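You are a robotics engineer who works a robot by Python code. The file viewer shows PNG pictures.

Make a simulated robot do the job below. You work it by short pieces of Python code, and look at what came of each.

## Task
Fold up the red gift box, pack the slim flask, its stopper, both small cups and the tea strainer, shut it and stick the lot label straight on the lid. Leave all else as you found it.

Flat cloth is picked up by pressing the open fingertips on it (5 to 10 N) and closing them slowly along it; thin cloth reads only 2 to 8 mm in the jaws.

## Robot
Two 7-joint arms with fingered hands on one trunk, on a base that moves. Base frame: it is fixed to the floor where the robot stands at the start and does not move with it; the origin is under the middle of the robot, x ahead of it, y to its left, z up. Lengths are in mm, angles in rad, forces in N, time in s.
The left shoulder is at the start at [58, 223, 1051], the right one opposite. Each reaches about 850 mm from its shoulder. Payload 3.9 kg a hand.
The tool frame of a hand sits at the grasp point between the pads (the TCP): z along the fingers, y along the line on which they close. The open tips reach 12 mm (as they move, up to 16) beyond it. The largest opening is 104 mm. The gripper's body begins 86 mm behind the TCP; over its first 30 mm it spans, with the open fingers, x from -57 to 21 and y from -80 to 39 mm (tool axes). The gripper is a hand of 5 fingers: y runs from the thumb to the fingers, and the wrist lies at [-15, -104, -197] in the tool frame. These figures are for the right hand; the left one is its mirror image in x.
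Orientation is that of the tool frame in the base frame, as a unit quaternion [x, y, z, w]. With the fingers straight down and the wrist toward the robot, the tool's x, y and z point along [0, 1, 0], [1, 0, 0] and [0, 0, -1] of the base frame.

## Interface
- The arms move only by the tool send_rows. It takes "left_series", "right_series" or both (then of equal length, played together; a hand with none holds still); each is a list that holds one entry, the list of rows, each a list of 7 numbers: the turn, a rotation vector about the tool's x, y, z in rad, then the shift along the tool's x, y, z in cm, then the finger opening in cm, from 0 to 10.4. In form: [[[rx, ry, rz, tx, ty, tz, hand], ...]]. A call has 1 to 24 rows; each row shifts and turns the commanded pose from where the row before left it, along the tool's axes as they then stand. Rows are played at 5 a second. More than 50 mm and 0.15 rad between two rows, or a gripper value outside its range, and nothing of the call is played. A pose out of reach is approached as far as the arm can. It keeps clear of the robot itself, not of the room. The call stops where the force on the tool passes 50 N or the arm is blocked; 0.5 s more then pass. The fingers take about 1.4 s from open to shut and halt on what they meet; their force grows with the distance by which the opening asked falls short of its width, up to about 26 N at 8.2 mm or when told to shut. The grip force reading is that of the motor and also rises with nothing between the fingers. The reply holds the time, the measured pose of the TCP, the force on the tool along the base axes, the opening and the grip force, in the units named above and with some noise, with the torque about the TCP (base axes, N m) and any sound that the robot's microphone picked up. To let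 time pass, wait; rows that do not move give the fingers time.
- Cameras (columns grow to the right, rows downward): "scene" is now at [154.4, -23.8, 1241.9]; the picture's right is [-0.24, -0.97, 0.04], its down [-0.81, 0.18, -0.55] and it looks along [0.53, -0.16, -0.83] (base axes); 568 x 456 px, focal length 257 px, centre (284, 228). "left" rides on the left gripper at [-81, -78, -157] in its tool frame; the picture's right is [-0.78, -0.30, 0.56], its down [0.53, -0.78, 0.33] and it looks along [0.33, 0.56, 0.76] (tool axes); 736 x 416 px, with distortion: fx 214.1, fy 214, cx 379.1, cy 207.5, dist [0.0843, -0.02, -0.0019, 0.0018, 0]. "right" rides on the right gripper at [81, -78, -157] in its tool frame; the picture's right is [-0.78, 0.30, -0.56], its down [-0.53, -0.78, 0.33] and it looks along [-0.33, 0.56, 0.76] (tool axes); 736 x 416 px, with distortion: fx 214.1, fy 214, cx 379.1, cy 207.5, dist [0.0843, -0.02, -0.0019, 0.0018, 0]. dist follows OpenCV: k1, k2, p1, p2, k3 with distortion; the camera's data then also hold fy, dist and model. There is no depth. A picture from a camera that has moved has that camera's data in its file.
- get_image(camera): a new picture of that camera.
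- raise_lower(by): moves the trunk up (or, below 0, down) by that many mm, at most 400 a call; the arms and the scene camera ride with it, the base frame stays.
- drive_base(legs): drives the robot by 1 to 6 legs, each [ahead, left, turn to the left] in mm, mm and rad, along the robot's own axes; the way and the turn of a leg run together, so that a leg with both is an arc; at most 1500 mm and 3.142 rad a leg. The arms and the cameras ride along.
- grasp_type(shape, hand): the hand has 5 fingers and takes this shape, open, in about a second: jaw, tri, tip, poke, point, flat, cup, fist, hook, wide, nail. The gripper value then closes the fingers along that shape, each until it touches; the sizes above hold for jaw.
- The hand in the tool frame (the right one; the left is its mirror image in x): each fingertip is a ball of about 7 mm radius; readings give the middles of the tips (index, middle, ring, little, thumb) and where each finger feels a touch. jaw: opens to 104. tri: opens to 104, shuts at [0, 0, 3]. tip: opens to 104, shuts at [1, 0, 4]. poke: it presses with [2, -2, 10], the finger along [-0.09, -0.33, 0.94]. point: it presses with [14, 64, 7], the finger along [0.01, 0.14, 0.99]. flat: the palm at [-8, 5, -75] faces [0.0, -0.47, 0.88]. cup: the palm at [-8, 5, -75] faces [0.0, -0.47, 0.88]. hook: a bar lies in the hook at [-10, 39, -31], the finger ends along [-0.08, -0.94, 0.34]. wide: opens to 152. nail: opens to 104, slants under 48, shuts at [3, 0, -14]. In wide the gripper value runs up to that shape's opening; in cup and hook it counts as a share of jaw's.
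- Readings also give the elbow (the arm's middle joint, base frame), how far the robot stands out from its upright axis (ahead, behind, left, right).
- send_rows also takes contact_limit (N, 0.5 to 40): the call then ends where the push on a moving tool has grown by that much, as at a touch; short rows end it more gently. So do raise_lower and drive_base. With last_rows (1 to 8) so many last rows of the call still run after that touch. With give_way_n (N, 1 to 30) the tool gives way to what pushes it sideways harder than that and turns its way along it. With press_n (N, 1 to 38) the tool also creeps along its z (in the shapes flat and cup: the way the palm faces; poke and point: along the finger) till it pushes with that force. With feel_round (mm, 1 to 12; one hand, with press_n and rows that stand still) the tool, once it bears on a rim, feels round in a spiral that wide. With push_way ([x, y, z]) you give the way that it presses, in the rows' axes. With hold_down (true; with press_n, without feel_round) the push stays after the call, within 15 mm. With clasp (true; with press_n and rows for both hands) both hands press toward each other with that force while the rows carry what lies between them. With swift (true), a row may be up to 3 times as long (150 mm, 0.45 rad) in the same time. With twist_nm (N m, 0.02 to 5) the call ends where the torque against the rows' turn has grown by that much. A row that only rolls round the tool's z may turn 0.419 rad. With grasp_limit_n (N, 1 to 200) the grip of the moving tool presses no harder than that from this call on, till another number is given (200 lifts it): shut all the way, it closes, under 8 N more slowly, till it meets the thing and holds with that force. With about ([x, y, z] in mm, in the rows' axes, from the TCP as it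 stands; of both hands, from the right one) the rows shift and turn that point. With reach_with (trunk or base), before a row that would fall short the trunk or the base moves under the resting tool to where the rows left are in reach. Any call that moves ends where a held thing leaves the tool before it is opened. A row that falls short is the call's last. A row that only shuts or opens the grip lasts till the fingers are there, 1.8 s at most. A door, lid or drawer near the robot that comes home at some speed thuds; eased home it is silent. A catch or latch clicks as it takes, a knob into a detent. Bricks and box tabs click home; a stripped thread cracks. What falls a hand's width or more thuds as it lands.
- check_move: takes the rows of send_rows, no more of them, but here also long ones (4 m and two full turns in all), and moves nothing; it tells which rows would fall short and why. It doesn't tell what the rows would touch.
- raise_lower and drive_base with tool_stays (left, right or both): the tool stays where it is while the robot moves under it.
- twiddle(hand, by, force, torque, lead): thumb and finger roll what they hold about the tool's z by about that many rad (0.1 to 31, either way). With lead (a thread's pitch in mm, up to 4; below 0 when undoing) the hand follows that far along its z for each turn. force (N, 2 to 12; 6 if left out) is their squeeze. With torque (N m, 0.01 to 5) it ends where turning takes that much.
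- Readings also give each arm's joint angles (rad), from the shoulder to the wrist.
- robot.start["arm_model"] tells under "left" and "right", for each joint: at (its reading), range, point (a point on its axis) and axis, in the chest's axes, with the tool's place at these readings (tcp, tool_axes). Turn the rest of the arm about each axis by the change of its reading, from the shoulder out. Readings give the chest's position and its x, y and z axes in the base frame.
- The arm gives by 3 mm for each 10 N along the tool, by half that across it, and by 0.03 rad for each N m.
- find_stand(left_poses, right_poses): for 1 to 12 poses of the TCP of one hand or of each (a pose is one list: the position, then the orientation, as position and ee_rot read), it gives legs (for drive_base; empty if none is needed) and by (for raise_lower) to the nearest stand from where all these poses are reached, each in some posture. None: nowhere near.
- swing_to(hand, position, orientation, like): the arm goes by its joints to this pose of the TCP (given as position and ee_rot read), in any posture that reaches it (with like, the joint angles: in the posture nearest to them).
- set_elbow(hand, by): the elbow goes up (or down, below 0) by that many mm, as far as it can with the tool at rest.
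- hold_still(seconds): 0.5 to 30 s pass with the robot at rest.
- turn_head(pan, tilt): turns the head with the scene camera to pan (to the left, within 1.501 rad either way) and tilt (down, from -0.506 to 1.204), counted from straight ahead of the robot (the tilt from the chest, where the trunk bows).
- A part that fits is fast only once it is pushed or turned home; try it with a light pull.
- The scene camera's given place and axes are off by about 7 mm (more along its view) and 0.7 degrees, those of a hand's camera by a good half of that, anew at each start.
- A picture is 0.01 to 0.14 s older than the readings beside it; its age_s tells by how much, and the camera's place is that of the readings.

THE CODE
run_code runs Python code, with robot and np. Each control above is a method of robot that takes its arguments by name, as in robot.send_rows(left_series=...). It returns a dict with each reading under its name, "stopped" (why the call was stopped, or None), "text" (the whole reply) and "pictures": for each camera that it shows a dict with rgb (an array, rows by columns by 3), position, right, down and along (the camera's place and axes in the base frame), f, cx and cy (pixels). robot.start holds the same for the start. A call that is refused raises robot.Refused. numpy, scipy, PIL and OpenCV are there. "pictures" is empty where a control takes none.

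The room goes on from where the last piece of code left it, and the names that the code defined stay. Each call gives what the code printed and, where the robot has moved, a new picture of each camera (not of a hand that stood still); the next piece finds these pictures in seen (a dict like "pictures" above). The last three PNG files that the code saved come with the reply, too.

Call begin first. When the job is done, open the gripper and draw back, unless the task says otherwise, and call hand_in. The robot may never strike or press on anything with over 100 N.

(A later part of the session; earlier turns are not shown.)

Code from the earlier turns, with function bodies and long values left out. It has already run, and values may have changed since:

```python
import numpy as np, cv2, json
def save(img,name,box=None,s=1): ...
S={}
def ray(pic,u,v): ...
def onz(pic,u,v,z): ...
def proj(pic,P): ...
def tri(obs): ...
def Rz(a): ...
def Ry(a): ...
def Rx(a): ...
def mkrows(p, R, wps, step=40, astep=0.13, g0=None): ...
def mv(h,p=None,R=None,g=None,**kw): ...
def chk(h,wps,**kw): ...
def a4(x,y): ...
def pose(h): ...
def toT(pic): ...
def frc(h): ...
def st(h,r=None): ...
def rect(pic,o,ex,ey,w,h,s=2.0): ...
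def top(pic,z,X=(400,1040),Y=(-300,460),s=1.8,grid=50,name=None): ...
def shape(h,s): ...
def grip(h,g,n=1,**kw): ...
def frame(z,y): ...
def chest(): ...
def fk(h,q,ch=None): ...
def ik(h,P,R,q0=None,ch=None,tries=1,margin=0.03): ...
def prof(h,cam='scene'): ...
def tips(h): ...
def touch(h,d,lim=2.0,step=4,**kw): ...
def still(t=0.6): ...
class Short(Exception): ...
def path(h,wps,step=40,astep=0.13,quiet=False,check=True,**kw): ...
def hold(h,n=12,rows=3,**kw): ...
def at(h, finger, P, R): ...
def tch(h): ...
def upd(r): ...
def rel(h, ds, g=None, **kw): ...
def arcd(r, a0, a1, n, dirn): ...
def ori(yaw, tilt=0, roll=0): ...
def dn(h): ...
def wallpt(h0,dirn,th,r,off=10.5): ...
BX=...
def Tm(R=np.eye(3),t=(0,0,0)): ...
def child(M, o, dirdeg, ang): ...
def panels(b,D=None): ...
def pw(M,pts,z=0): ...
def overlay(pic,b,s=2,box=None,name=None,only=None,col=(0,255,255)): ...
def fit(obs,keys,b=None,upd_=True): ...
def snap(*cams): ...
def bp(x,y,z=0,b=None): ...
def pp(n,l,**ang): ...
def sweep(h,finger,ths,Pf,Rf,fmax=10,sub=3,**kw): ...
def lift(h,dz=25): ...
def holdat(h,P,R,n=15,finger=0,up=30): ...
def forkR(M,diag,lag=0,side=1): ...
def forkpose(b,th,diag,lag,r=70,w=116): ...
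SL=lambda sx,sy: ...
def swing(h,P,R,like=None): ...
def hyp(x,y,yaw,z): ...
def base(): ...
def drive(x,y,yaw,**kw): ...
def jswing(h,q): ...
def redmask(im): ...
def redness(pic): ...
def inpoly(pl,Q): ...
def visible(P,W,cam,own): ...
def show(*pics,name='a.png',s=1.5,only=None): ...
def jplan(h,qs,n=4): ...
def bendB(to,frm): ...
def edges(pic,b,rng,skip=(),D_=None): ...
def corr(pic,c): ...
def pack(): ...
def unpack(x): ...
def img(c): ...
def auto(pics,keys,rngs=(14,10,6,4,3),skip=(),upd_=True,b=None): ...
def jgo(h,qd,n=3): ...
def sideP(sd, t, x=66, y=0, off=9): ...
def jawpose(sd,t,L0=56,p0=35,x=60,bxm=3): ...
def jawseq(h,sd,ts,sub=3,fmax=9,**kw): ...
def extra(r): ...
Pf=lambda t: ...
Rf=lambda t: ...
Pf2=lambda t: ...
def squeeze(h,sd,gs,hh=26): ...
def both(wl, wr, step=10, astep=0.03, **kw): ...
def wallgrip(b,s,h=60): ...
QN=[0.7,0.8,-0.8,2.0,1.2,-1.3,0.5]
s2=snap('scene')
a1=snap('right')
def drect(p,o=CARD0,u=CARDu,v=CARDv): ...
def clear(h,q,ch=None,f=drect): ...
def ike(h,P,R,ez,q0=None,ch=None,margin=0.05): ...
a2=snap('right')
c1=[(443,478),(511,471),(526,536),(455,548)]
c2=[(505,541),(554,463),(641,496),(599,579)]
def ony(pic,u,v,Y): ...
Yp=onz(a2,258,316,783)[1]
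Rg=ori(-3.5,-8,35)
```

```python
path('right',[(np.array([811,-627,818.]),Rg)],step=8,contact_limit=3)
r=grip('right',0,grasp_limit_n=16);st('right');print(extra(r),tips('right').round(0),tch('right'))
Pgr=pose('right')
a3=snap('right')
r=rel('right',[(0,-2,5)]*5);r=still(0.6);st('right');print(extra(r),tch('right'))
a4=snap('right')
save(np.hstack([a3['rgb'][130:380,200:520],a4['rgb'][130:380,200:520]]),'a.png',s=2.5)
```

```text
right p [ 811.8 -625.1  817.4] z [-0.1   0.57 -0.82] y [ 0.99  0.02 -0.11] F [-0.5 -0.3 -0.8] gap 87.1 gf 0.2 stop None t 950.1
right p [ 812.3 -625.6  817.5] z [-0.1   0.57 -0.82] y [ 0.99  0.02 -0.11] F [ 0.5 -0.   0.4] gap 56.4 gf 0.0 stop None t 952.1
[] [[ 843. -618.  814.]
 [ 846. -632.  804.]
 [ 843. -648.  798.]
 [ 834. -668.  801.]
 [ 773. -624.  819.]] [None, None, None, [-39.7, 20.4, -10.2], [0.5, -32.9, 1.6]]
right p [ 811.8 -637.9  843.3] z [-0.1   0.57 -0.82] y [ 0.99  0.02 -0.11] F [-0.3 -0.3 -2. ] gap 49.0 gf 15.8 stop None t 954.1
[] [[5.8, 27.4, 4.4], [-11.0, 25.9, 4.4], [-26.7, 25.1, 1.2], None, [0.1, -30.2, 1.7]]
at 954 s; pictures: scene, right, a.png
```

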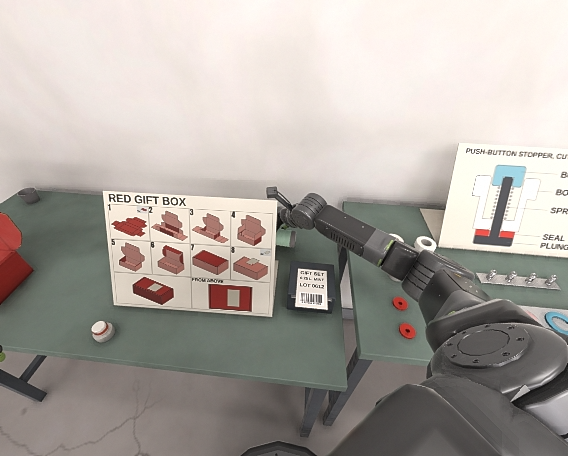

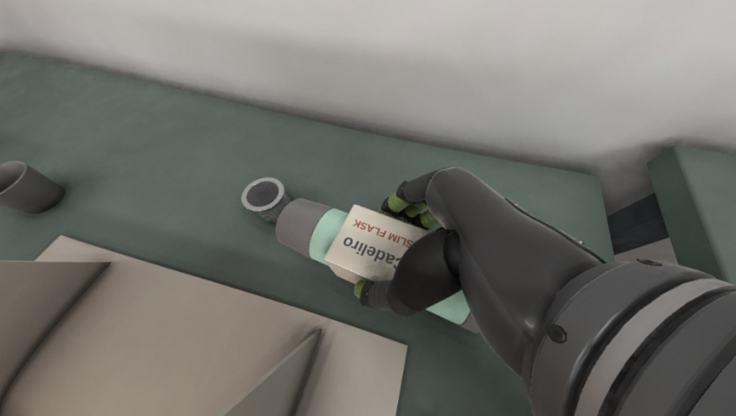

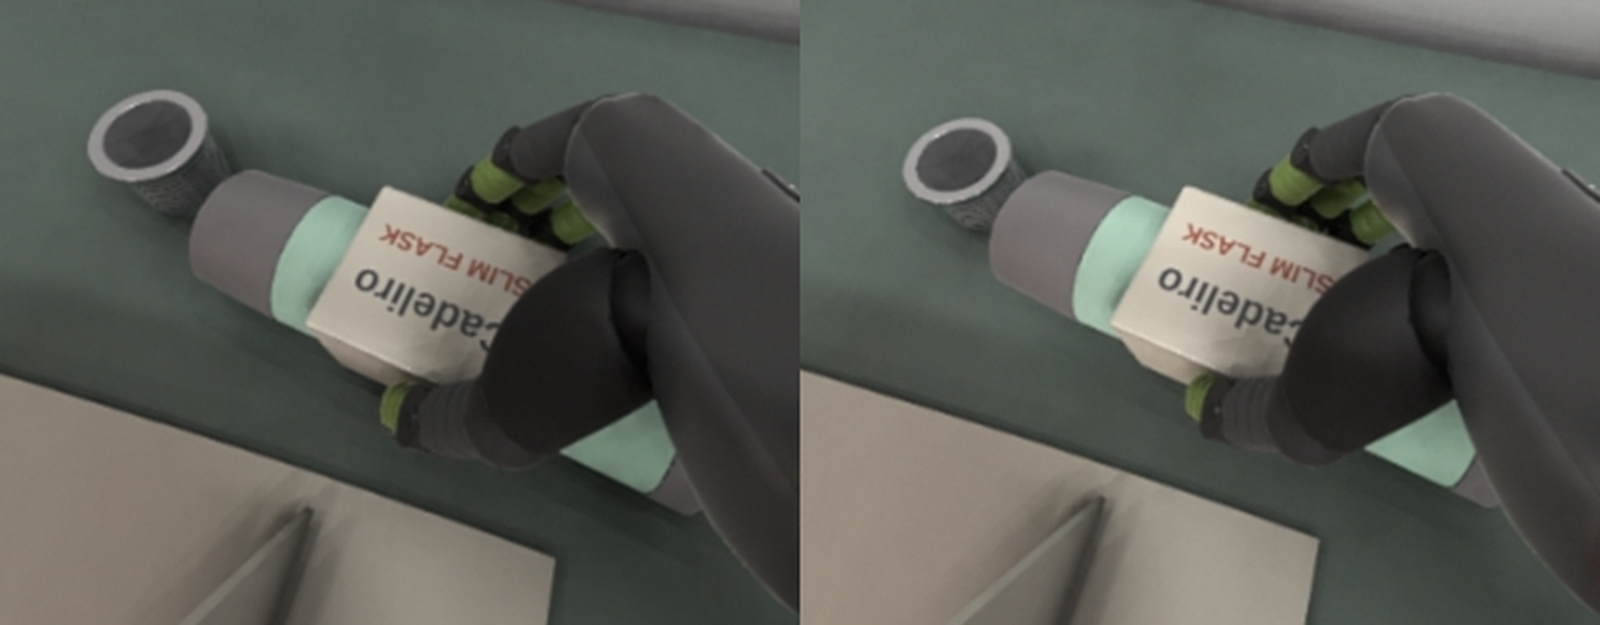

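```python
path('right',[(np.array([830,-680,890.]),Rg),(np.array([830,-780,960.]),Rg),(np.array([800,-840,1030.]),Rg)],step=25)
print(clear('right',np.array(S['right_joint angles'])),S['right_joint angles'])
a5=snap('right')
# flask pose in the tool frame, from the sleeve corners
save(a5['rgb'],'a.png',box=(260,180,440,310),s=7)
```

```text
> right_touch: [[6.4, 26.7, 4.5], [-10.7, 25.7, 4.3], [-26.9, 25.3, 0.8], [-40.9, 22.2, -9.9], [-0.3, -30.0, 2.7]]
right p [ 799.5 -840.1 1028.7] z [-0.11  0.58 -0.81] y [ 0.99  0.02 -0.12] F [ 0.2 -0.3 -2.9] gap 49.3 gf 16.5 stop None t 957.7
{'wrist': 317, 'fore': 317, 'hand': 243, 'cam': 248, 'el': [492.0, -1162.0, 1257.0]} [0.325, 1.819, -0.482, 1.775, 1.714, -0.581, 1.051]
at 958 s; pictures: scene, right, a.png
```

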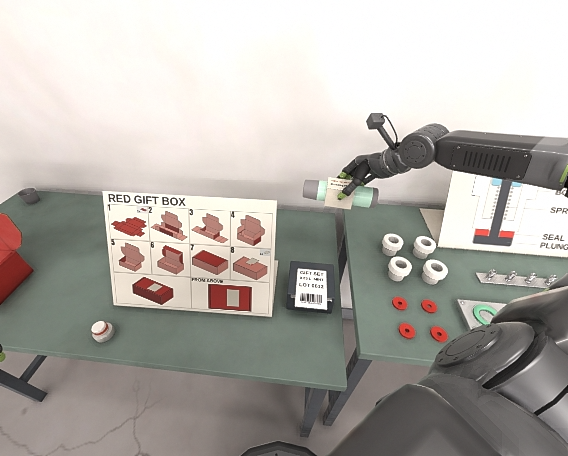

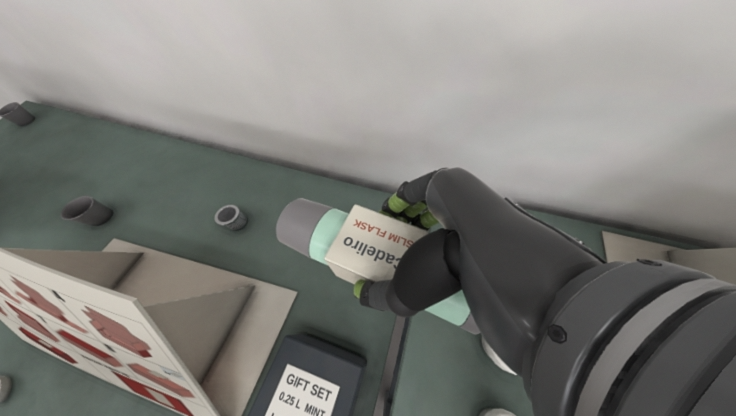

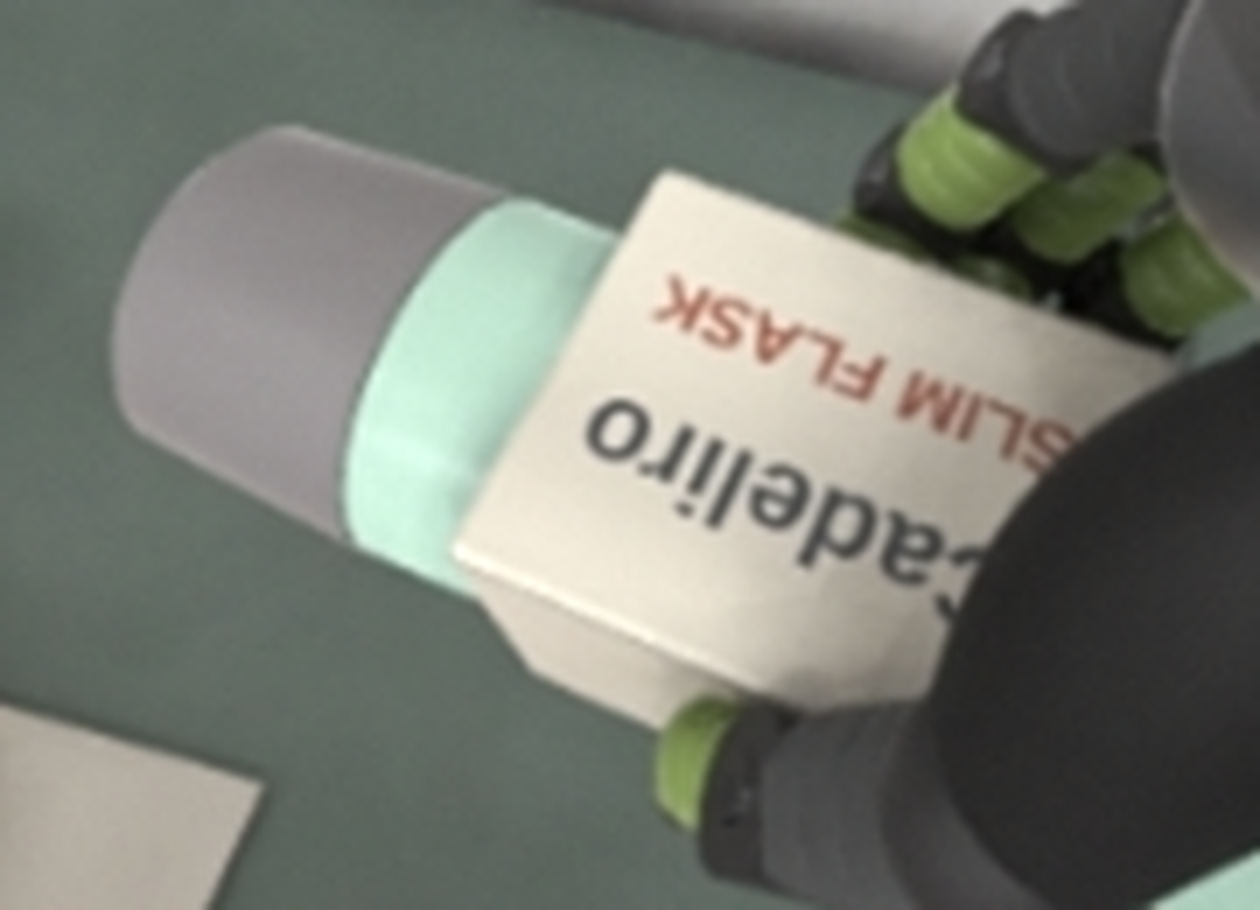

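```python
s3=snap('scene');save(s3['rgb'],'a.png',box=(290,160,400,225),s=10)
p,R=pose('right')
def onx(pic,u,v,X):
    d=ray(pic,u,v);d=d[1] if isinstance(d,tuple) else d;o=np.array(pic['position']);return o+d*(X-o[0])/d[0]
print(p,proj(s3,tips('right')).round(1))
zt=p[2]+(835-817.5)
for u,v in((260+668/7,180+168/7),(260+452/7,180+552/7)): print(onz(a5,u-.5,v-.5,zt)-p)
print(onz(a5,260+528/7-.5,180+665/7-.5,zt-55)-p)
```

```text
[ 799.53  -840.144 1028.7  ] [[336.6 184.3]
 [341.2 187.6]
 [346.8 190.2]
 [353.8 191.1]
 [340.5 196.6]]
[28.83  33.268 17.5  ]
[-25.541  38.371  17.5  ]
[-27.195  41.194 -37.5  ]
at 958 s; pictures: a.png
```

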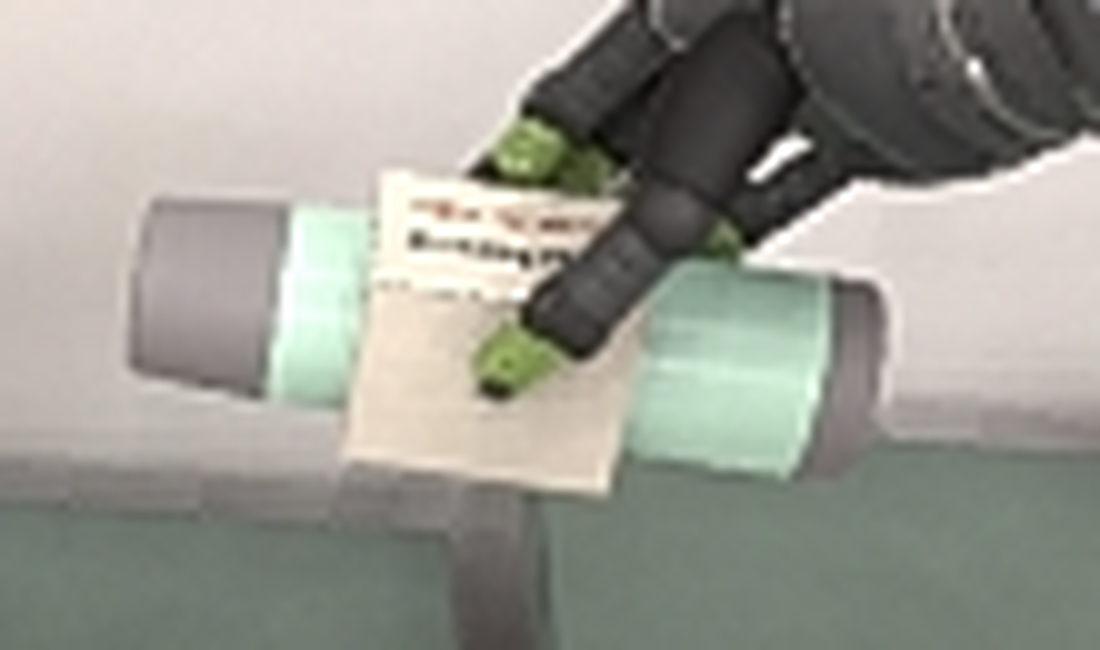

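```python
def sp(u,v): return (290+u/10-.5,160+v/10-.5)
print('left end',onx(s3,*sp(138,285),p[0]+8)-p,'right end',onx(s3,*sp(862,378),p[0]-6)-p)
print('sleeve front',[ (onx(s3,*sp(u,v),p[0]-28)-p).round(0) for u,v in((372,285),(342,458),(608,494))])
path('right',[(np.array([690,-850,1030.]),Rg)],step=25)
drive(20,-700,0,tool_stays='right');st('right');st('left')
print(clear('right',np.array(S['right_joint angles'])),S['right_joint angles'])
```

```text
left end [ 8.    95.862 -9.38 ] right end [ -6.    -93.167 -12.801]
sleeve front [array([-28.,  38.,  19.]), array([-28.,  39., -35.]), array([-28., -31., -40.])]
   > right_touch: [[5.9, 27.2, 4.3], [-11.1, 26.5, 4.1], [-26.8, 25.5, 1.5], [-40.2, 22.3, -9.5], [0.2, -30.2, 2.8]]
right p [ 688.9 -850.1 1030.2] z [-0.11  0.58 -0.81] y [ 0.99  0.02 -0.12] F [ 0.   0.1 -2.5] gap 49.3 gf 15.8 stop None t 959.2
base [ 109.5 -752.7   33.1] None
right p [ 689.9 -849.4 1029.3] z [-0.11  0.58 -0.81] y [ 0.99  0.02 -0.11] F [ 0.5  1.  -2.8] gap 49.3 gf 15.7 stop None t 961.1
left p [ 341.9 -339.2  980.7] z [ 0.23  0.12 -0.96] y [0.86 0.45 0.26] F [ 0.5 -0.4  0.6] gap 39.0 gf 0.0 stop None t 961.1
{'wrist': 343, 'fore': 343, 'hand': 242, 'cam': 266, 'el': [412.0, -1193.0, 1286.0]} [0.222, 1.904, -0.396, 2.044, 1.532, -0.503, 1.311]
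at 961 s; pictures: scene, right, left
```

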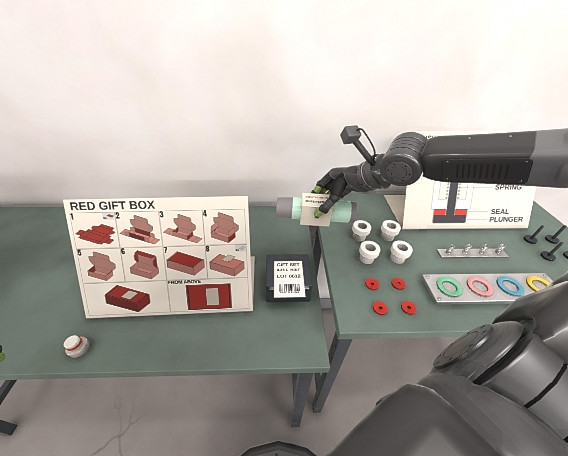

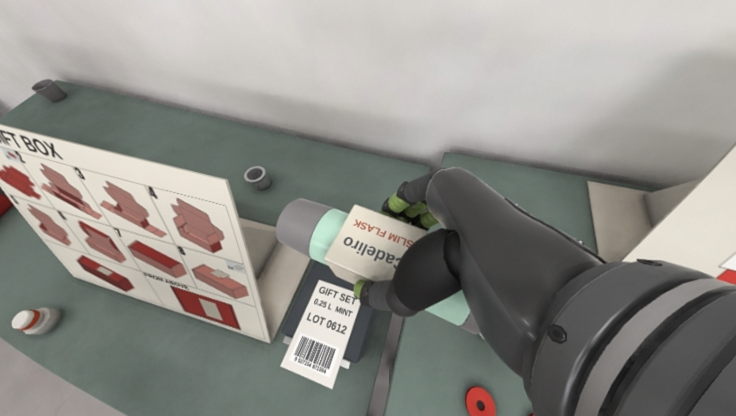

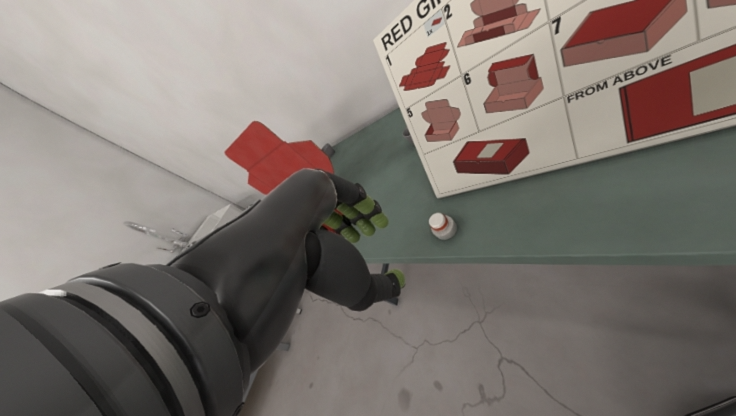

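```python
def rb(x,y,z):
    bx,by,h=base();return np.array([bx,by,0])+Rz(h)@np.array([x,y,z],float)
h0=base()[2]
print(rb(470,-220,1000))
path('right',[(rb(470,-220,1000),ori(h0-3,-8,35))],step=25)
print(S['right_joint angles'],S['right_elbow'])
drive(20,-700,0);st('right');st('left')
upd(robot.turn_head(pan=0,tilt=0.9))
```

```text
[ 623.379 -680.222 1000.   ]
   > right_touch: [[6.6, 25.5, 5.0], [-11.0, 25.7, 3.4], [-27.3, 24.7, 1.0], -, [-0.2, -31.3, 3.2]]
right p [ 624.4 -678.3  999.2] z [-0.4   0.42 -0.81] y [ 0.82  0.57 -0.11] F [ 0.5 -0.2 -3.3] gap 48.9 gf 15.6 stop None t 963.9
[-0.806, 2.093, 0.572, 1.936, 1.96, -0.379, 0.738] [603.3, -1040.1, 1283.7]
base [  16.2 -701.2   -0.5] None
right p [ 492.4 -922.4  999.5] z [-0.1   0.57 -0.81] y [ 0.99  0.03 -0.11] F [ 0.2  0.2 -2.6] gap 47.9 gf 16.3 stop None t 966.1
left p [ 444.2 -483.2  980.4] z [ 0.26 -0.02 -0.97] y [ 0.96 -0.1   0.26] F [0.2 0.3 0.1] gap 39.0 gf 0.0 stop None t 966.1
at 967 s; pictures: scene, right, left
```

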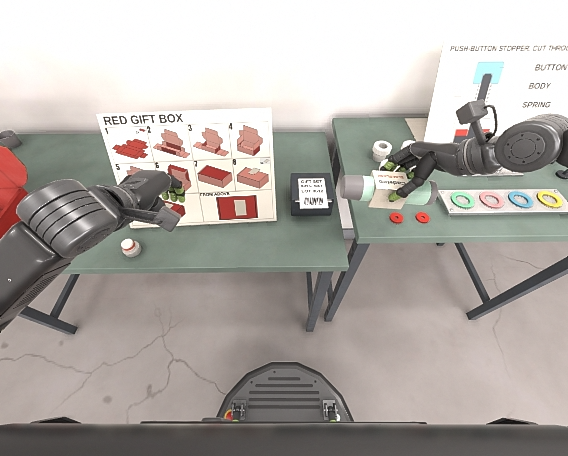

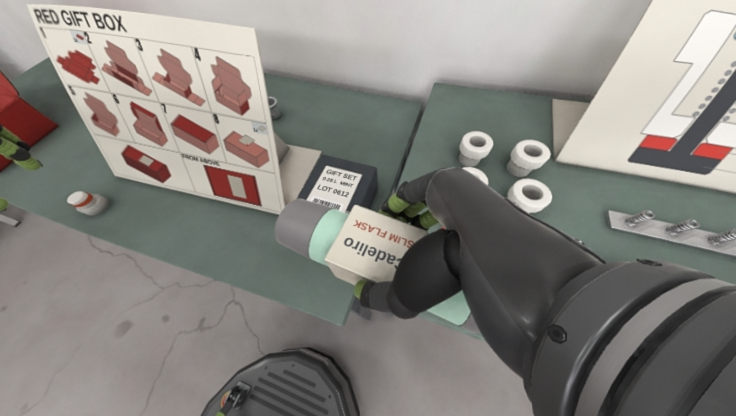

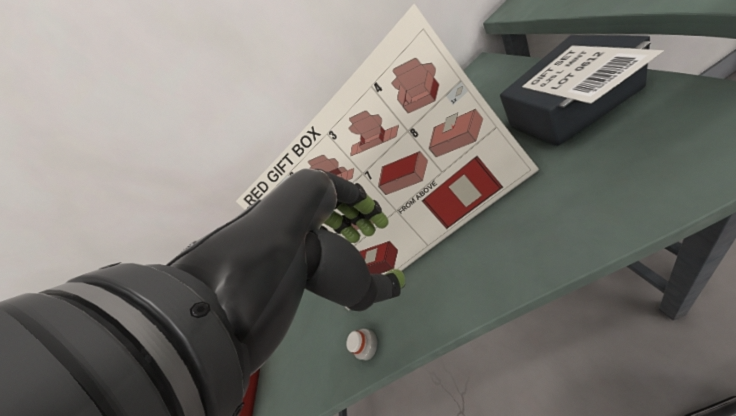

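```python
s4=snap('scene');print('card corner px',proj(s4,[[708.8,-684.5,1042.3]]))
r=upd(robot.set_elbow(hand='right',by=-200));print(r['stopped'],S['right_joint angles'],S['right_elbow']);st('right')
drive(20,170,0);st('right');st('left')
pics=snap('scene','right','left')
auto(pics[:2],['x','y','yaw','B','lid']);show(*pics[:2])
```

```text
card corner px [[275.255 110.23 ]]
None [-1.183, 1.944, 1.073, 1.932, 1.7, -0.6, 0.864] [265.9, -1205.9, 1222.3]
right p [ 489.9 -921.9  998.5] z [-0.1   0.57 -0.81] y [ 0.99  0.02 -0.11] F [ 0.3  0.1 -2.7] gap 48.3 gf 15.6 stop None t 968.8
base [ 20.7 161.8  -0.2] None
right p [496.2 -56.1 998.9] z [-0.11  0.57 -0.81] y [ 0.99  0.04 -0.11] F [-0.7  0.4 -1.9] gap 47.6 gf 16.6 stop None t 973.7
left p [442.8 383.7 980.4] z [ 0.26 -0.02 -0.97] y [ 0.96 -0.08  0.26] F [-0.2  0.3  0.2] gap 39.0 gf 0.0 stop None t 973.7
x=537.2(0.2) y=162.6(0.2) yaw=2.8(0.1) B=85.9(0.1) lid=0.5(0.1) n 471 med 0.7
at 974 s; pictures: scene, right, left, a.png
```

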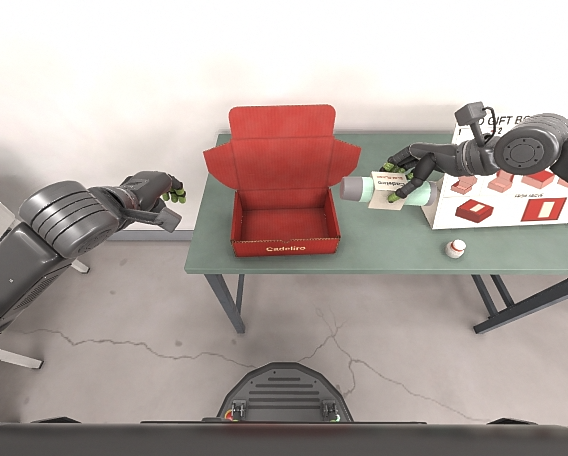

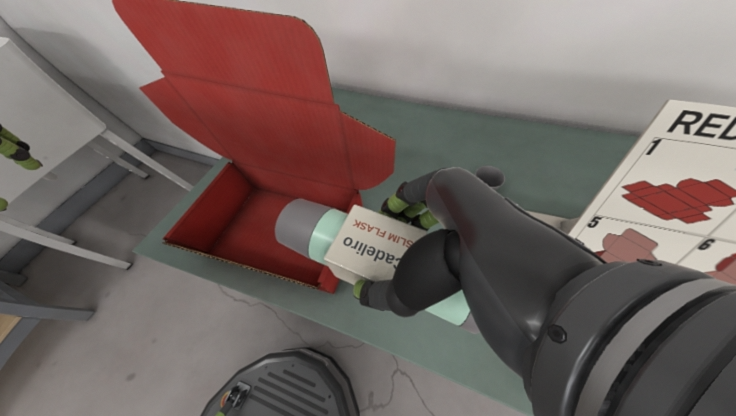

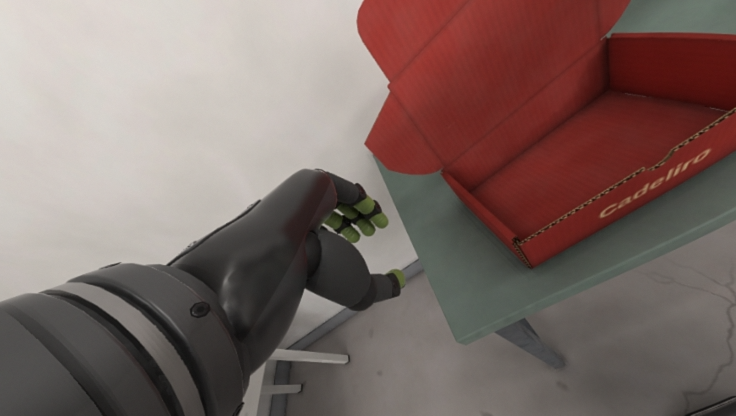

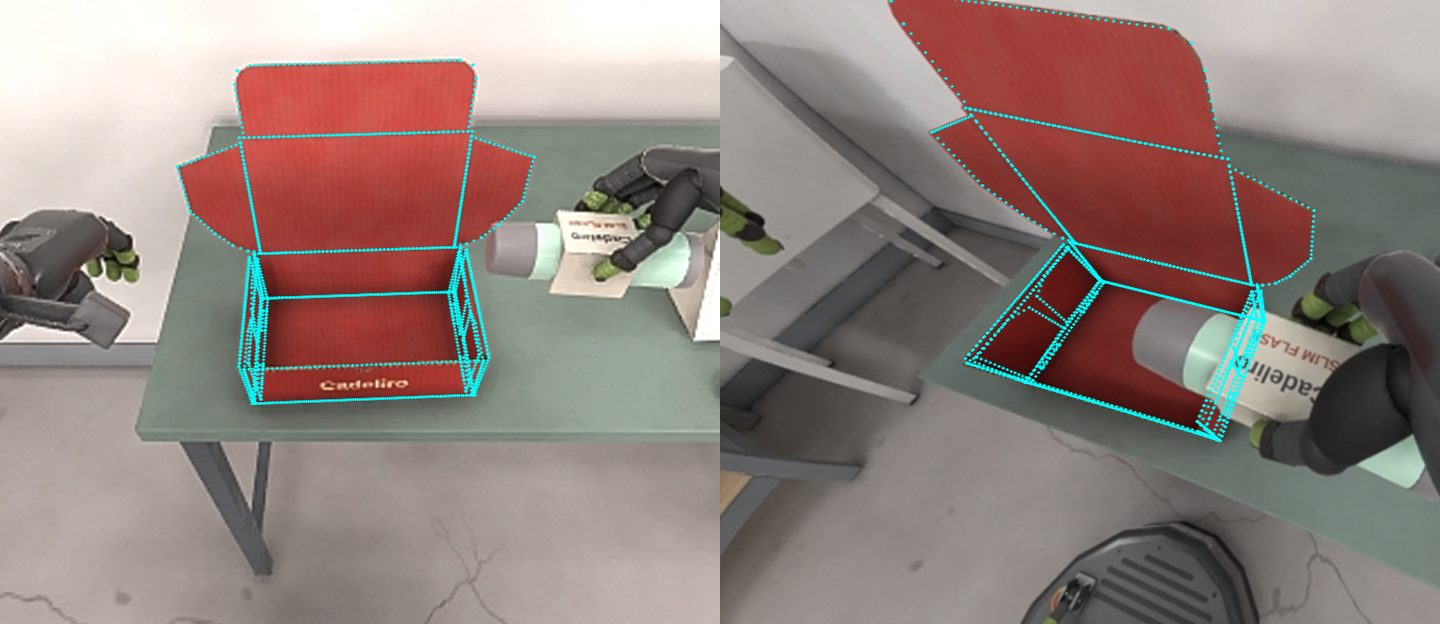

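```python
def mark(pic,Ps,box,s=6):
    im=cv2.resize(np.ascontiguousarray(pic['rgb'][box[1]:box[3],box[0]:box[2]]),None,fx=s,fy=s,interpolation=cv2.INTER_CUBIC)
    for u,v in np.atleast_2d(proj(pic,np.array(Ps,float))): cv2.drawMarker(im,(int((u+.5-box[0])*s),int((v+.5-box[1])*s)),(0,255,255),cv2.MARKER_CROSS,12,1)
    return im
Pc=[[708.8,-684.5,1042.3],[545,-688,782],[416,-880,780]]
save(np.hstack([mark(s4,Pc,(240,90,370,290),4),mark(s2,Pc,(270,200,400,400),4)]),'a.png')
Rp=ori(BX['yaw']+1.9,-8,35);Pp=bp(3,5,0);Pp[2]=821
for q0 in(None,QN):
    e,q=ike('right',Pp+[0,0,130],Rp,1050,q0);print(e,q.round(2),fk('right',q)[2][3].round(0))
print(chk('right',[(Pp+[-20,0,150],Rp),(Pp,Rp)]))
```

```text
0.5997747411053982 [-1.1   2.52  0.83  1.89  1.1  -0.25  1.79] [ 296. -240. 1286.]
5.759764131033846e-06 [ 1.1   0.53 -1.09  1.69  1.06 -1.05  1.1 ] [ 302. -211. 1050.]
right hand would fall short: row 1, 2 (row 1: joint 1, 2 at its end (1 is at the shoulder); short by 28.0 mm and 0.017 rad; another posture of the arm reaches the last pose; with reach_with the robot looks for a place from which the rows are in reach)
right fingertips at the last pose, as now bent (base frame): [[550.0, 228.0, 818.0], [553.0, 214.0, 808.0], [556.0, 199.0, 802.0], [556.0, 178.0, 803.0], [488.0, 207.0, 823.0]]
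at 974 s; pictures: scene, a.png
```

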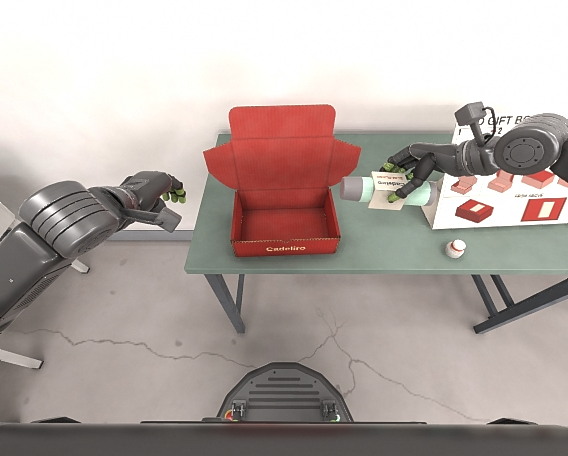

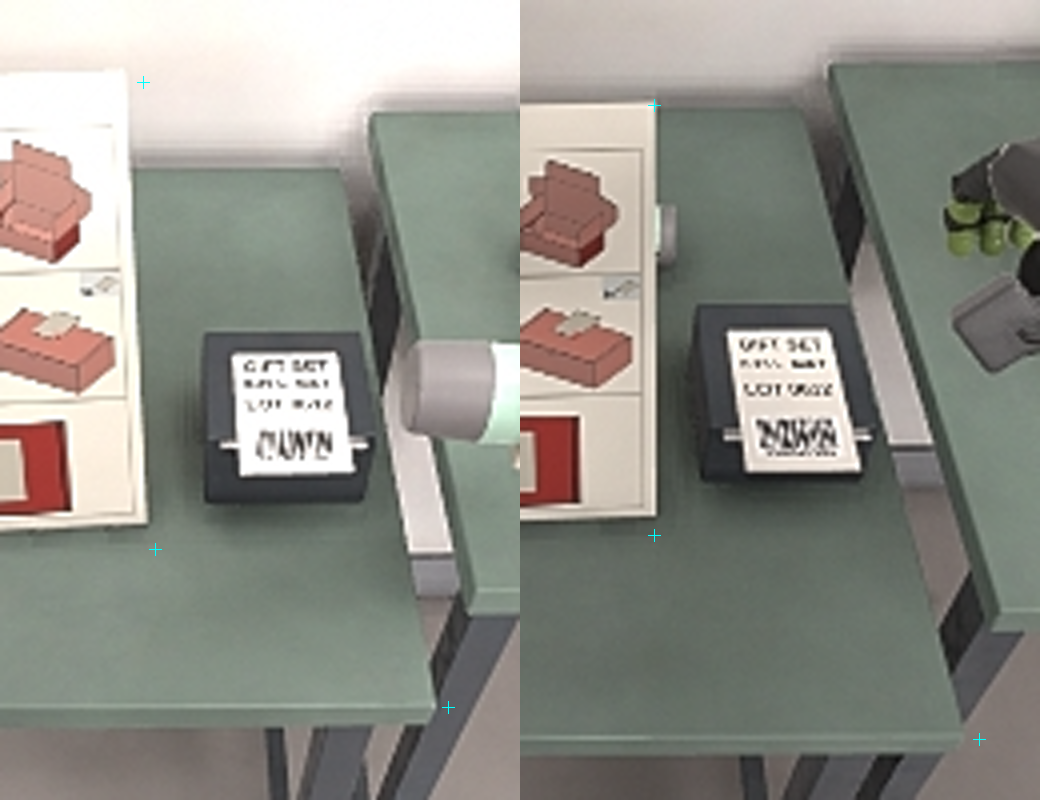

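```python
ims=[top(p,780,X=(400,700),Y=(-900,-220),s=2,grid=100) for p in(s2,s3,s4)]
save(np.vstack(ims),'a.png')
```

```text
at 974 s; pictures: a.png
```

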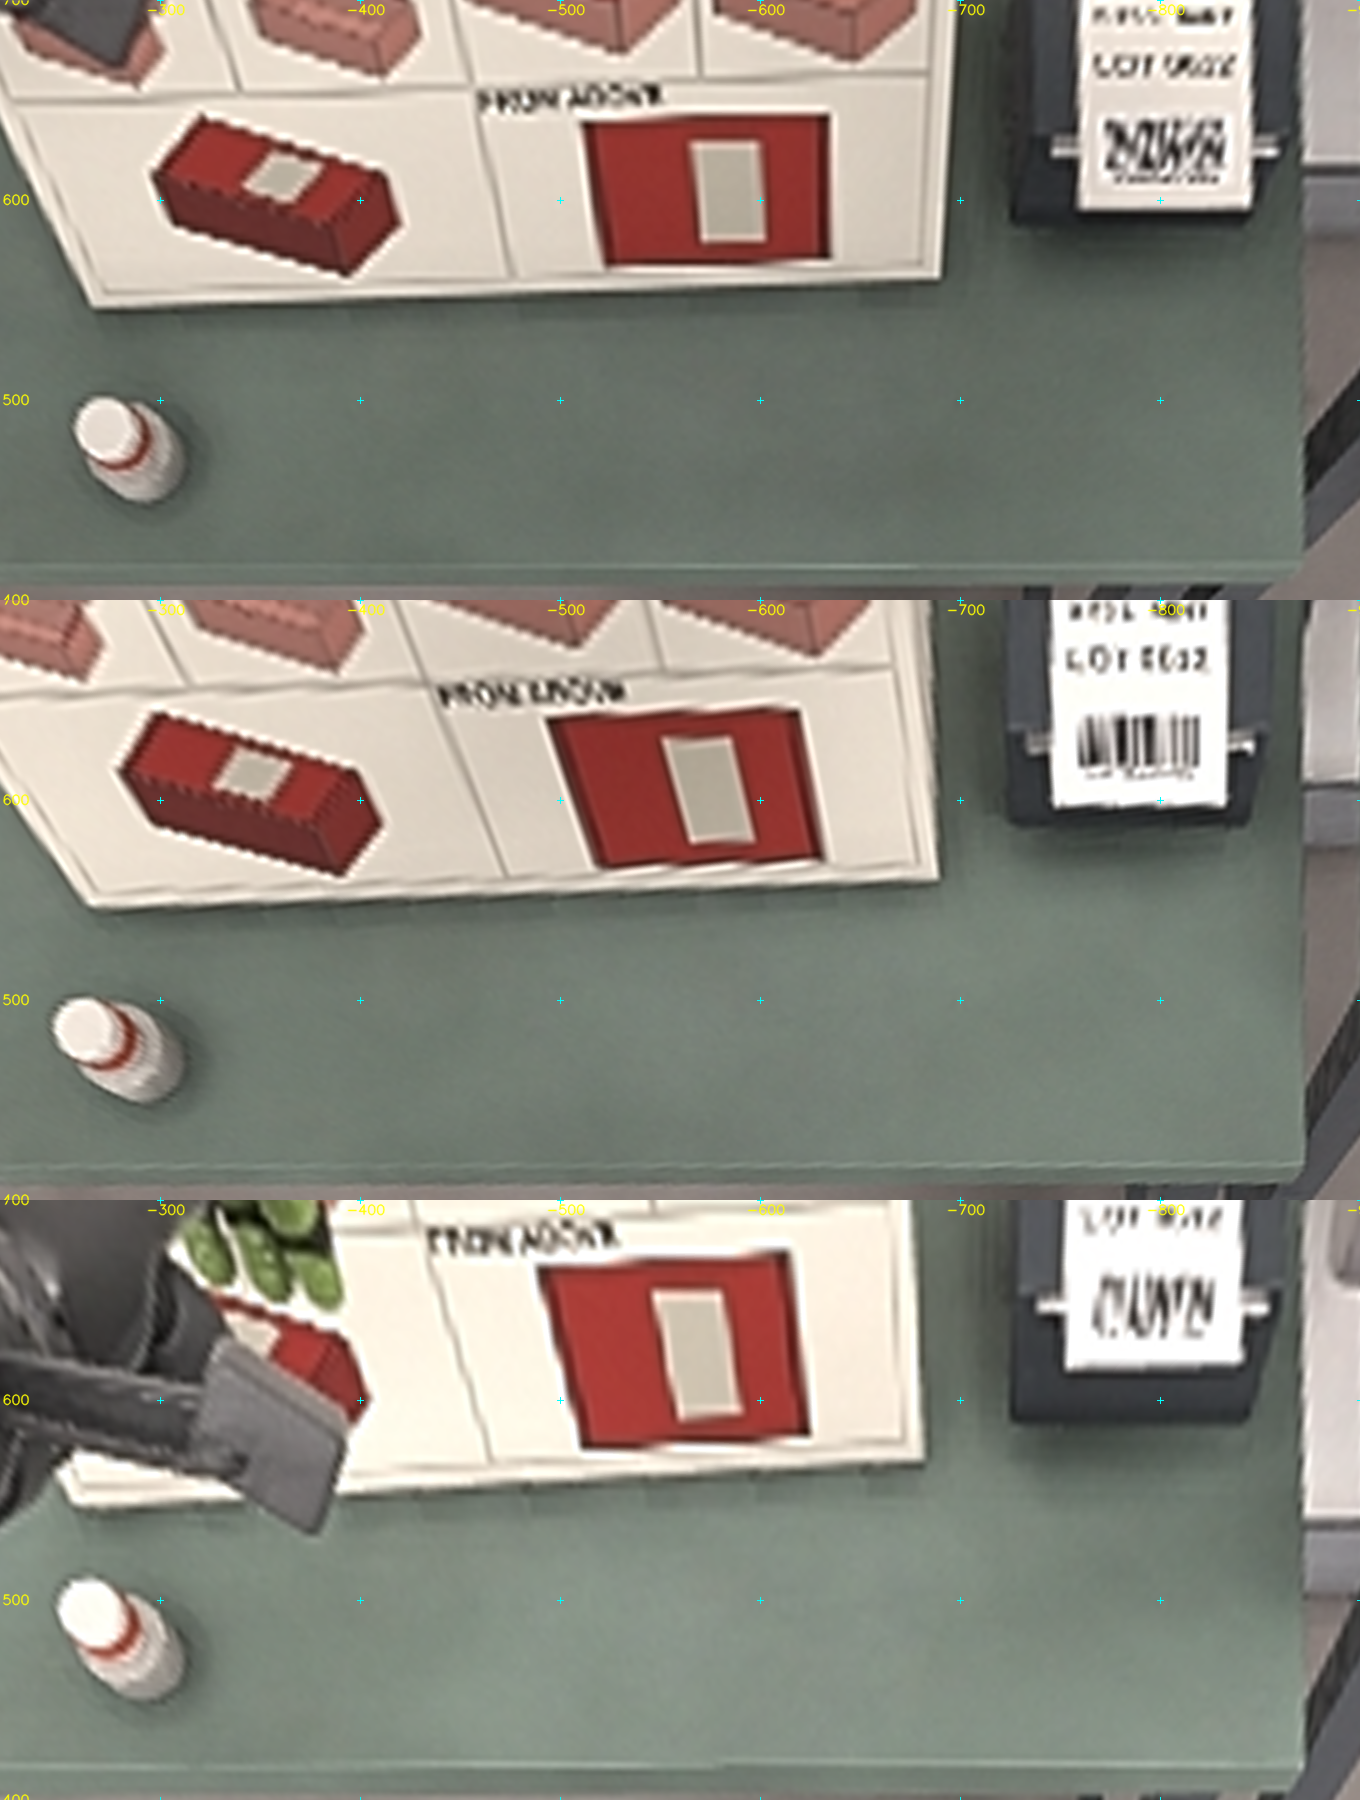

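```python
CARD0=np.array([558,-682,780.]);CARDu=np.array([716-558,0,1042-780.])
Pm=np.array([440,-60,1020.]);Rm=ori(0,-8,35)
e,qm=ike('right',Pm,Rm,1100,QN);print(e,qm.round(2))
def jplan2(h,qd,n=8,pts=()):
    q0=np.array(S[h+'_joint angles'])
    for t in np.linspace(0,1,n+1):
        P_,R_,ps,_=fk(h,q0+(qd-q0)*t);print(P_.round(0),'z',R_[:,2].round(2),'el',ps[3].round(0),'wr',ps[5].round(0),[(P_+R_@np.array(x)).round(0).tolist() for x in pts])
FL_=[Rg.T@np.array([8,96,-10.]),Rg.T@np.array([-6,-93,-12.])]
jplan2('right',qm,8,FL_)
```

```text
4.896090441354276e-06 [ 0.7   1.23 -0.51  2.1   1.5  -1.09  0.86]
[495. -55. 999.] z [-0.11  0.57 -0.81] el [ 173. -359. 1221.] wr [ 413. -183. 1162.] [[502.0, 42.0, 989.0], [491.0, -148.0, 987.0]]
[ 488. -108. 1010.] z [-0.06  0.52 -0.85] el [ 138. -371. 1231.] wr [ 395. -218. 1181.] [[503.0, -13.0, 994.0], [477.0, -201.0, 1005.0]]
[ 476. -148. 1017.] z [-0.02  0.5  -0.87] el [ 105. -380. 1228.] wr [ 375. -246. 1191.] [[497.0, -56.0, 998.0], [457.0, -240.0, 1015.0]]
[ 462. -172. 1019.] z [ 0.    0.5  -0.87] el [  79. -386. 1212.] wr [ 357. -265. 1193.] [[488.0, -81.0, 999.0], [439.0, -263.0, 1016.0]]
[ 451. -179. 1015.] z [ 0.01  0.53 -0.85] el [  64. -388. 1188.] wr [ 345. -274. 1188.] [[479.0, -87.0, 998.0], [425.0, -269.0, 1010.0]]
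[ 444. -167. 1011.] z [-0.01  0.56 -0.83] el [  62. -388. 1160.] wr [ 340. -270. 1180.] [[470.0, -75.0, 997.0], [420.0, -257.0, 1002.0]]
[ 442. -140. 1009.] z [-0.04  0.58 -0.81] el [  73. -384. 1132.] wr [ 344. -255. 1174.] [[463.0, -47.0, 999.0], [422.0, -232.0, 997.0]]
[ 441. -103. 1012.] z [-0.09  0.59 -0.8 ] el [  97. -377. 1111.] wr [ 353. -228. 1175.] [[454.0, -7.0, 1003.0], [430.0, -195.0, 999.0]]
[ 440.  -60. 1020.] z [-0.14  0.57 -0.81] el [ 130. -366. 1100.] wr [ 364. -193. 1183.] [[442.0, 36.0, 1010.0], [440.0, -153.0, 1008.0]]
at 974 s; pictures: none, as the robot has not moved
```

```python
jgo('right',qm,3)
Rp=ori(BX['yaw']+1.9,-8,35)
Pp=bp(0,4,0);Pp[2]=821
path('right',[(Pp+[-30,0,150],Rp),(Pp+[0,0,110],Rp)],step=25)
pics=snap('scene','right','left')
auto(pics,['x','y','yaw','B','lid'])
print(S['right_elbow'],S['right_joint angles'])
```

```text
right p [ 438.   -59.8 1022.8] z [-0.14  0.57 -0.81] y [ 0.99  0.08 -0.11] F [-0.1  0.1 -2.4] gap 47.2 gf 16.6 stop None t 979.4
[0.688, 1.223, -0.494, 2.112, 1.496, -1.1, 0.871]
   > right_touch: [[6.1, 26.7, 4.4], [-10.9, 25.3, 4.4], [-26.9, 23.9, 1.2], [-42.1, 20.5, -11.6], [-0.1, -30.0, 3.6]]
right p [537.8 166.9 930.4] z [-0.19  0.55 -0.81] y [ 0.98  0.16 -0.12] F [-0.5  0.2 -1.6] gap 47.5 gf 15.6 stop None t 983.2
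x=534.2(0.2) y=162.8(0.2) yaw=2.5(0.1) B=84.9(0.1) lid=1.7(0.1) n 477 med 0.7
[301.1, -169.2, 1006.4] [0.935, 0.461, -0.908, 1.686, 0.958, -1.143, 1.007]
at 983 s; pictures: scene, right
```

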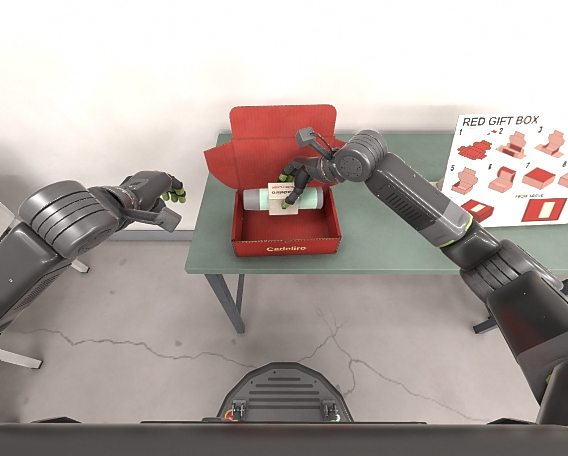

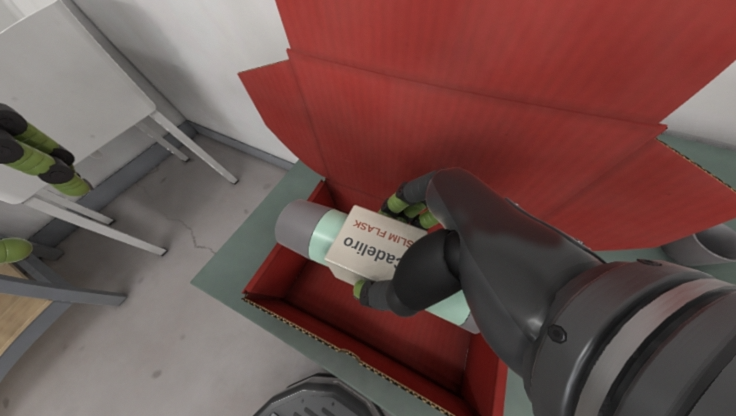

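```python
BX.update(x=535.5,y=162.8,yaw=2.6)
Pp=bp(0,4,0);Pp[2]=821
path('right',[(Pp+[0,0,45],Rp)],step=12,contact_limit=3)
b1=snap('scene','right')
path('right',[(Pp+[0,0,-4],Rp)],step=4,contact_limit=3)
still(0.5);st('right')
b2=snap('scene');save(np.hstack([b1[0]['rgb'][100:280,190:420],b2['rgb'][100:280,190:420]]),'a.png',s=3.5)
```

```text
> right_touch: [[5.8, 26.3, 6.1], [-10.4, 24.6, 4.3], [-27.0, 24.2, 1.1], [-39.8, 22.0, -10.5], [0.5, -31.3, 2.8]]
right p [534.5 166.8 865.1] z [-0.19  0.56 -0.81] y [ 0.98  0.16 -0.11] F [ 0.1  0.6 -2.1] gap 47.5 gf 16.4 stop None t 986.3
   > right_touch: [[5.6, 25.9, 5.3], [-10.3, 25.7, 3.5], [-27.4, 23.9, 0.6], [-39.3, 21.7, -9.5], [1.3, -30.5, 3.1]]
right p [535.5 166.3 822.7] z [-0.18  0.55 -0.81] y [ 0.98  0.16 -0.11] F [ 0.1  0.4 -1.1] gap 47.3 gf 15.8 stop stopped in row 13 (right hand): the force on the tool changed by as much as was asked; the commanded pose now lies on the row's line, as far along as the tool got t 989.6
right p [535.6 166.3 822.7] z [-0.18  0.56 -0.81] y [ 0.98  0.16 -0.11] F [-0.3 -0.2 -2.3] gap 47.3 gf 15.9 stop None t 990.1
at 990 s; pictures: scene, right, a.png
```

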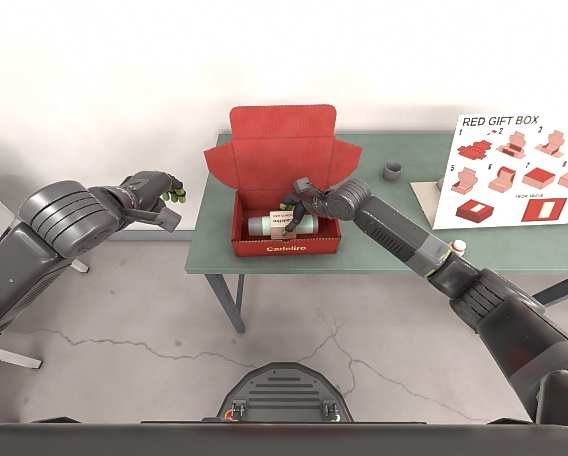

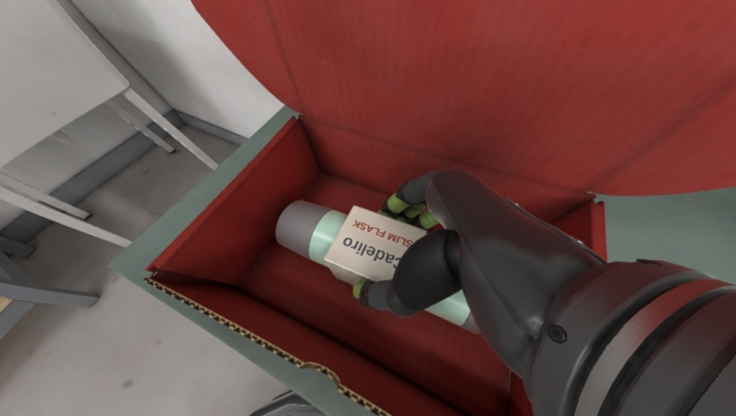

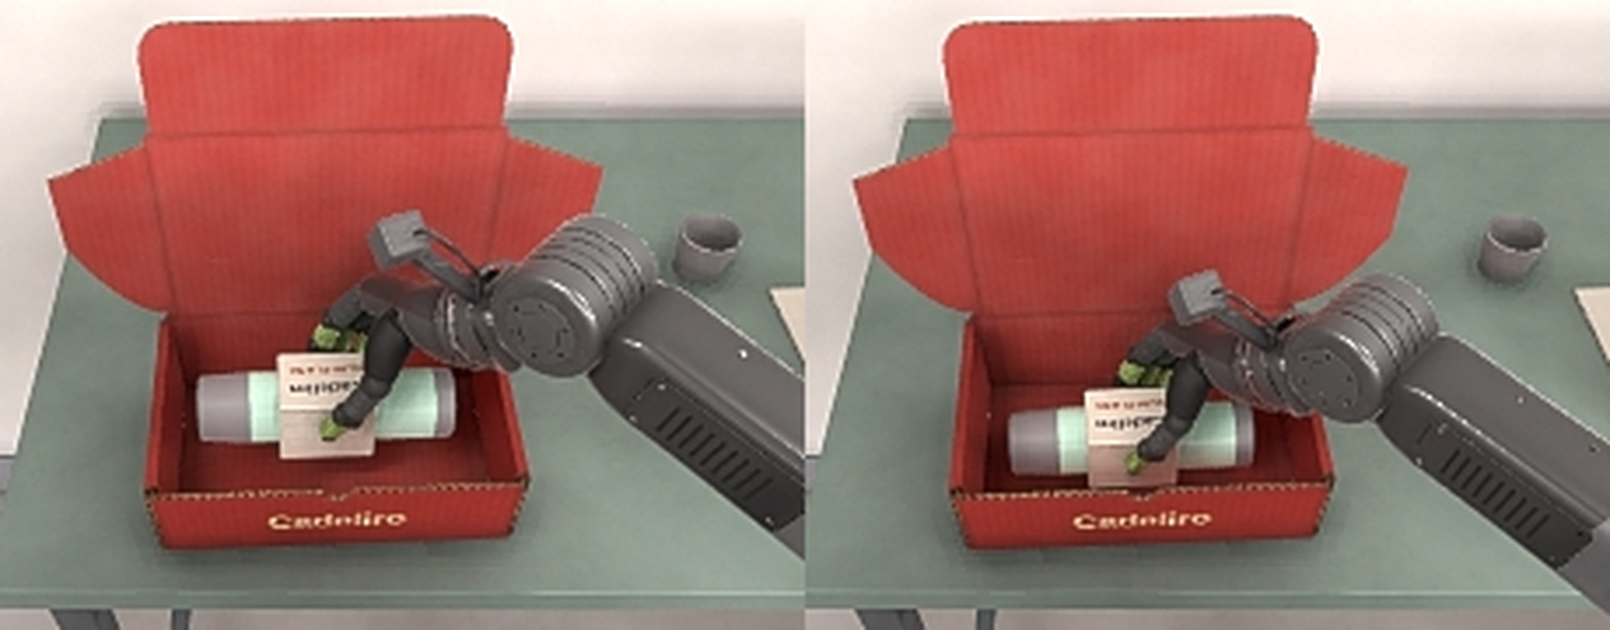

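```python
Pp=bp(14,1,0);Pp[2]=823.5
path('right',[(Pp,Rp)],step=5,contact_limit=3,quiet=True)
path('right',[(Pp+[0,0,-2.5],Rp)],step=3,quiet=True);still(0.5);st('right')
grip('right',6.8,n=2);st('right');print(tch('right'))
path('right',[(Pp+[-3,-10,25],Rp),(Pp+[-10,-25,90],Rp)],step=10)
path('right',[(Pp+[-45,-5,120],ori(BX['yaw'],0,0))],step=15)
pics=snap('scene','right')
auto(pics,['x','y','yaw','B','lid'])
```

```text
> right_touch: [[5.5, 25.8, 5.0], [-11.2, 25.2, 4.5], [-27.3, 23.9, 0.6], [-43.0, 19.9, -12.1], [0.0, -31.4, 3.4]]
   > right_touch: [[6.1, 26.3, 4.8], [-11.0, 24.8, 4.0], [-27.3, 24.9, 0.7], [-41.7, 19.7, -11.9], [0.1, -30.9, 3.0]]
right p [550.2 165.1 821.8] z [-0.18  0.55 -0.81] y [ 0.98  0.16 -0.11] F [0.3 1.2 2.4] gap 47.3 gf 15.8 stop None t 992.3
right p [550.  164.6 822.1] z [-0.19  0.55 -0.81] y [ 0.98  0.16 -0.12] F [-1.6  0.3 -1.3] gap 66.8 gf 0.0 stop None t 994.7
[None, [-11.6, 67.8, -37.8], None, None, None]
right p [539.3 138.9 911.9] z [-0.19  0.55 -0.81] y [ 0.98  0.16 -0.12] F [ 0.2 -0.  -0.6] gap 66.4 gf 0.0 stop None t 997.2
right p [503.5 160.1 942.5] z [ 0.    0.01 -1.  ] y [1.   0.05 0.  ] F [-0.3 -0.2  0.1] gap 66.4 gf 0.0 stop None t 998.7
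x=538.0(0.2) y=162.0(0.2) yaw=3.1(0.1) B=84.5(0.1) lid=2.7(0.1) n 351 med 0.6
at 999 s; pictures: scene, right
```

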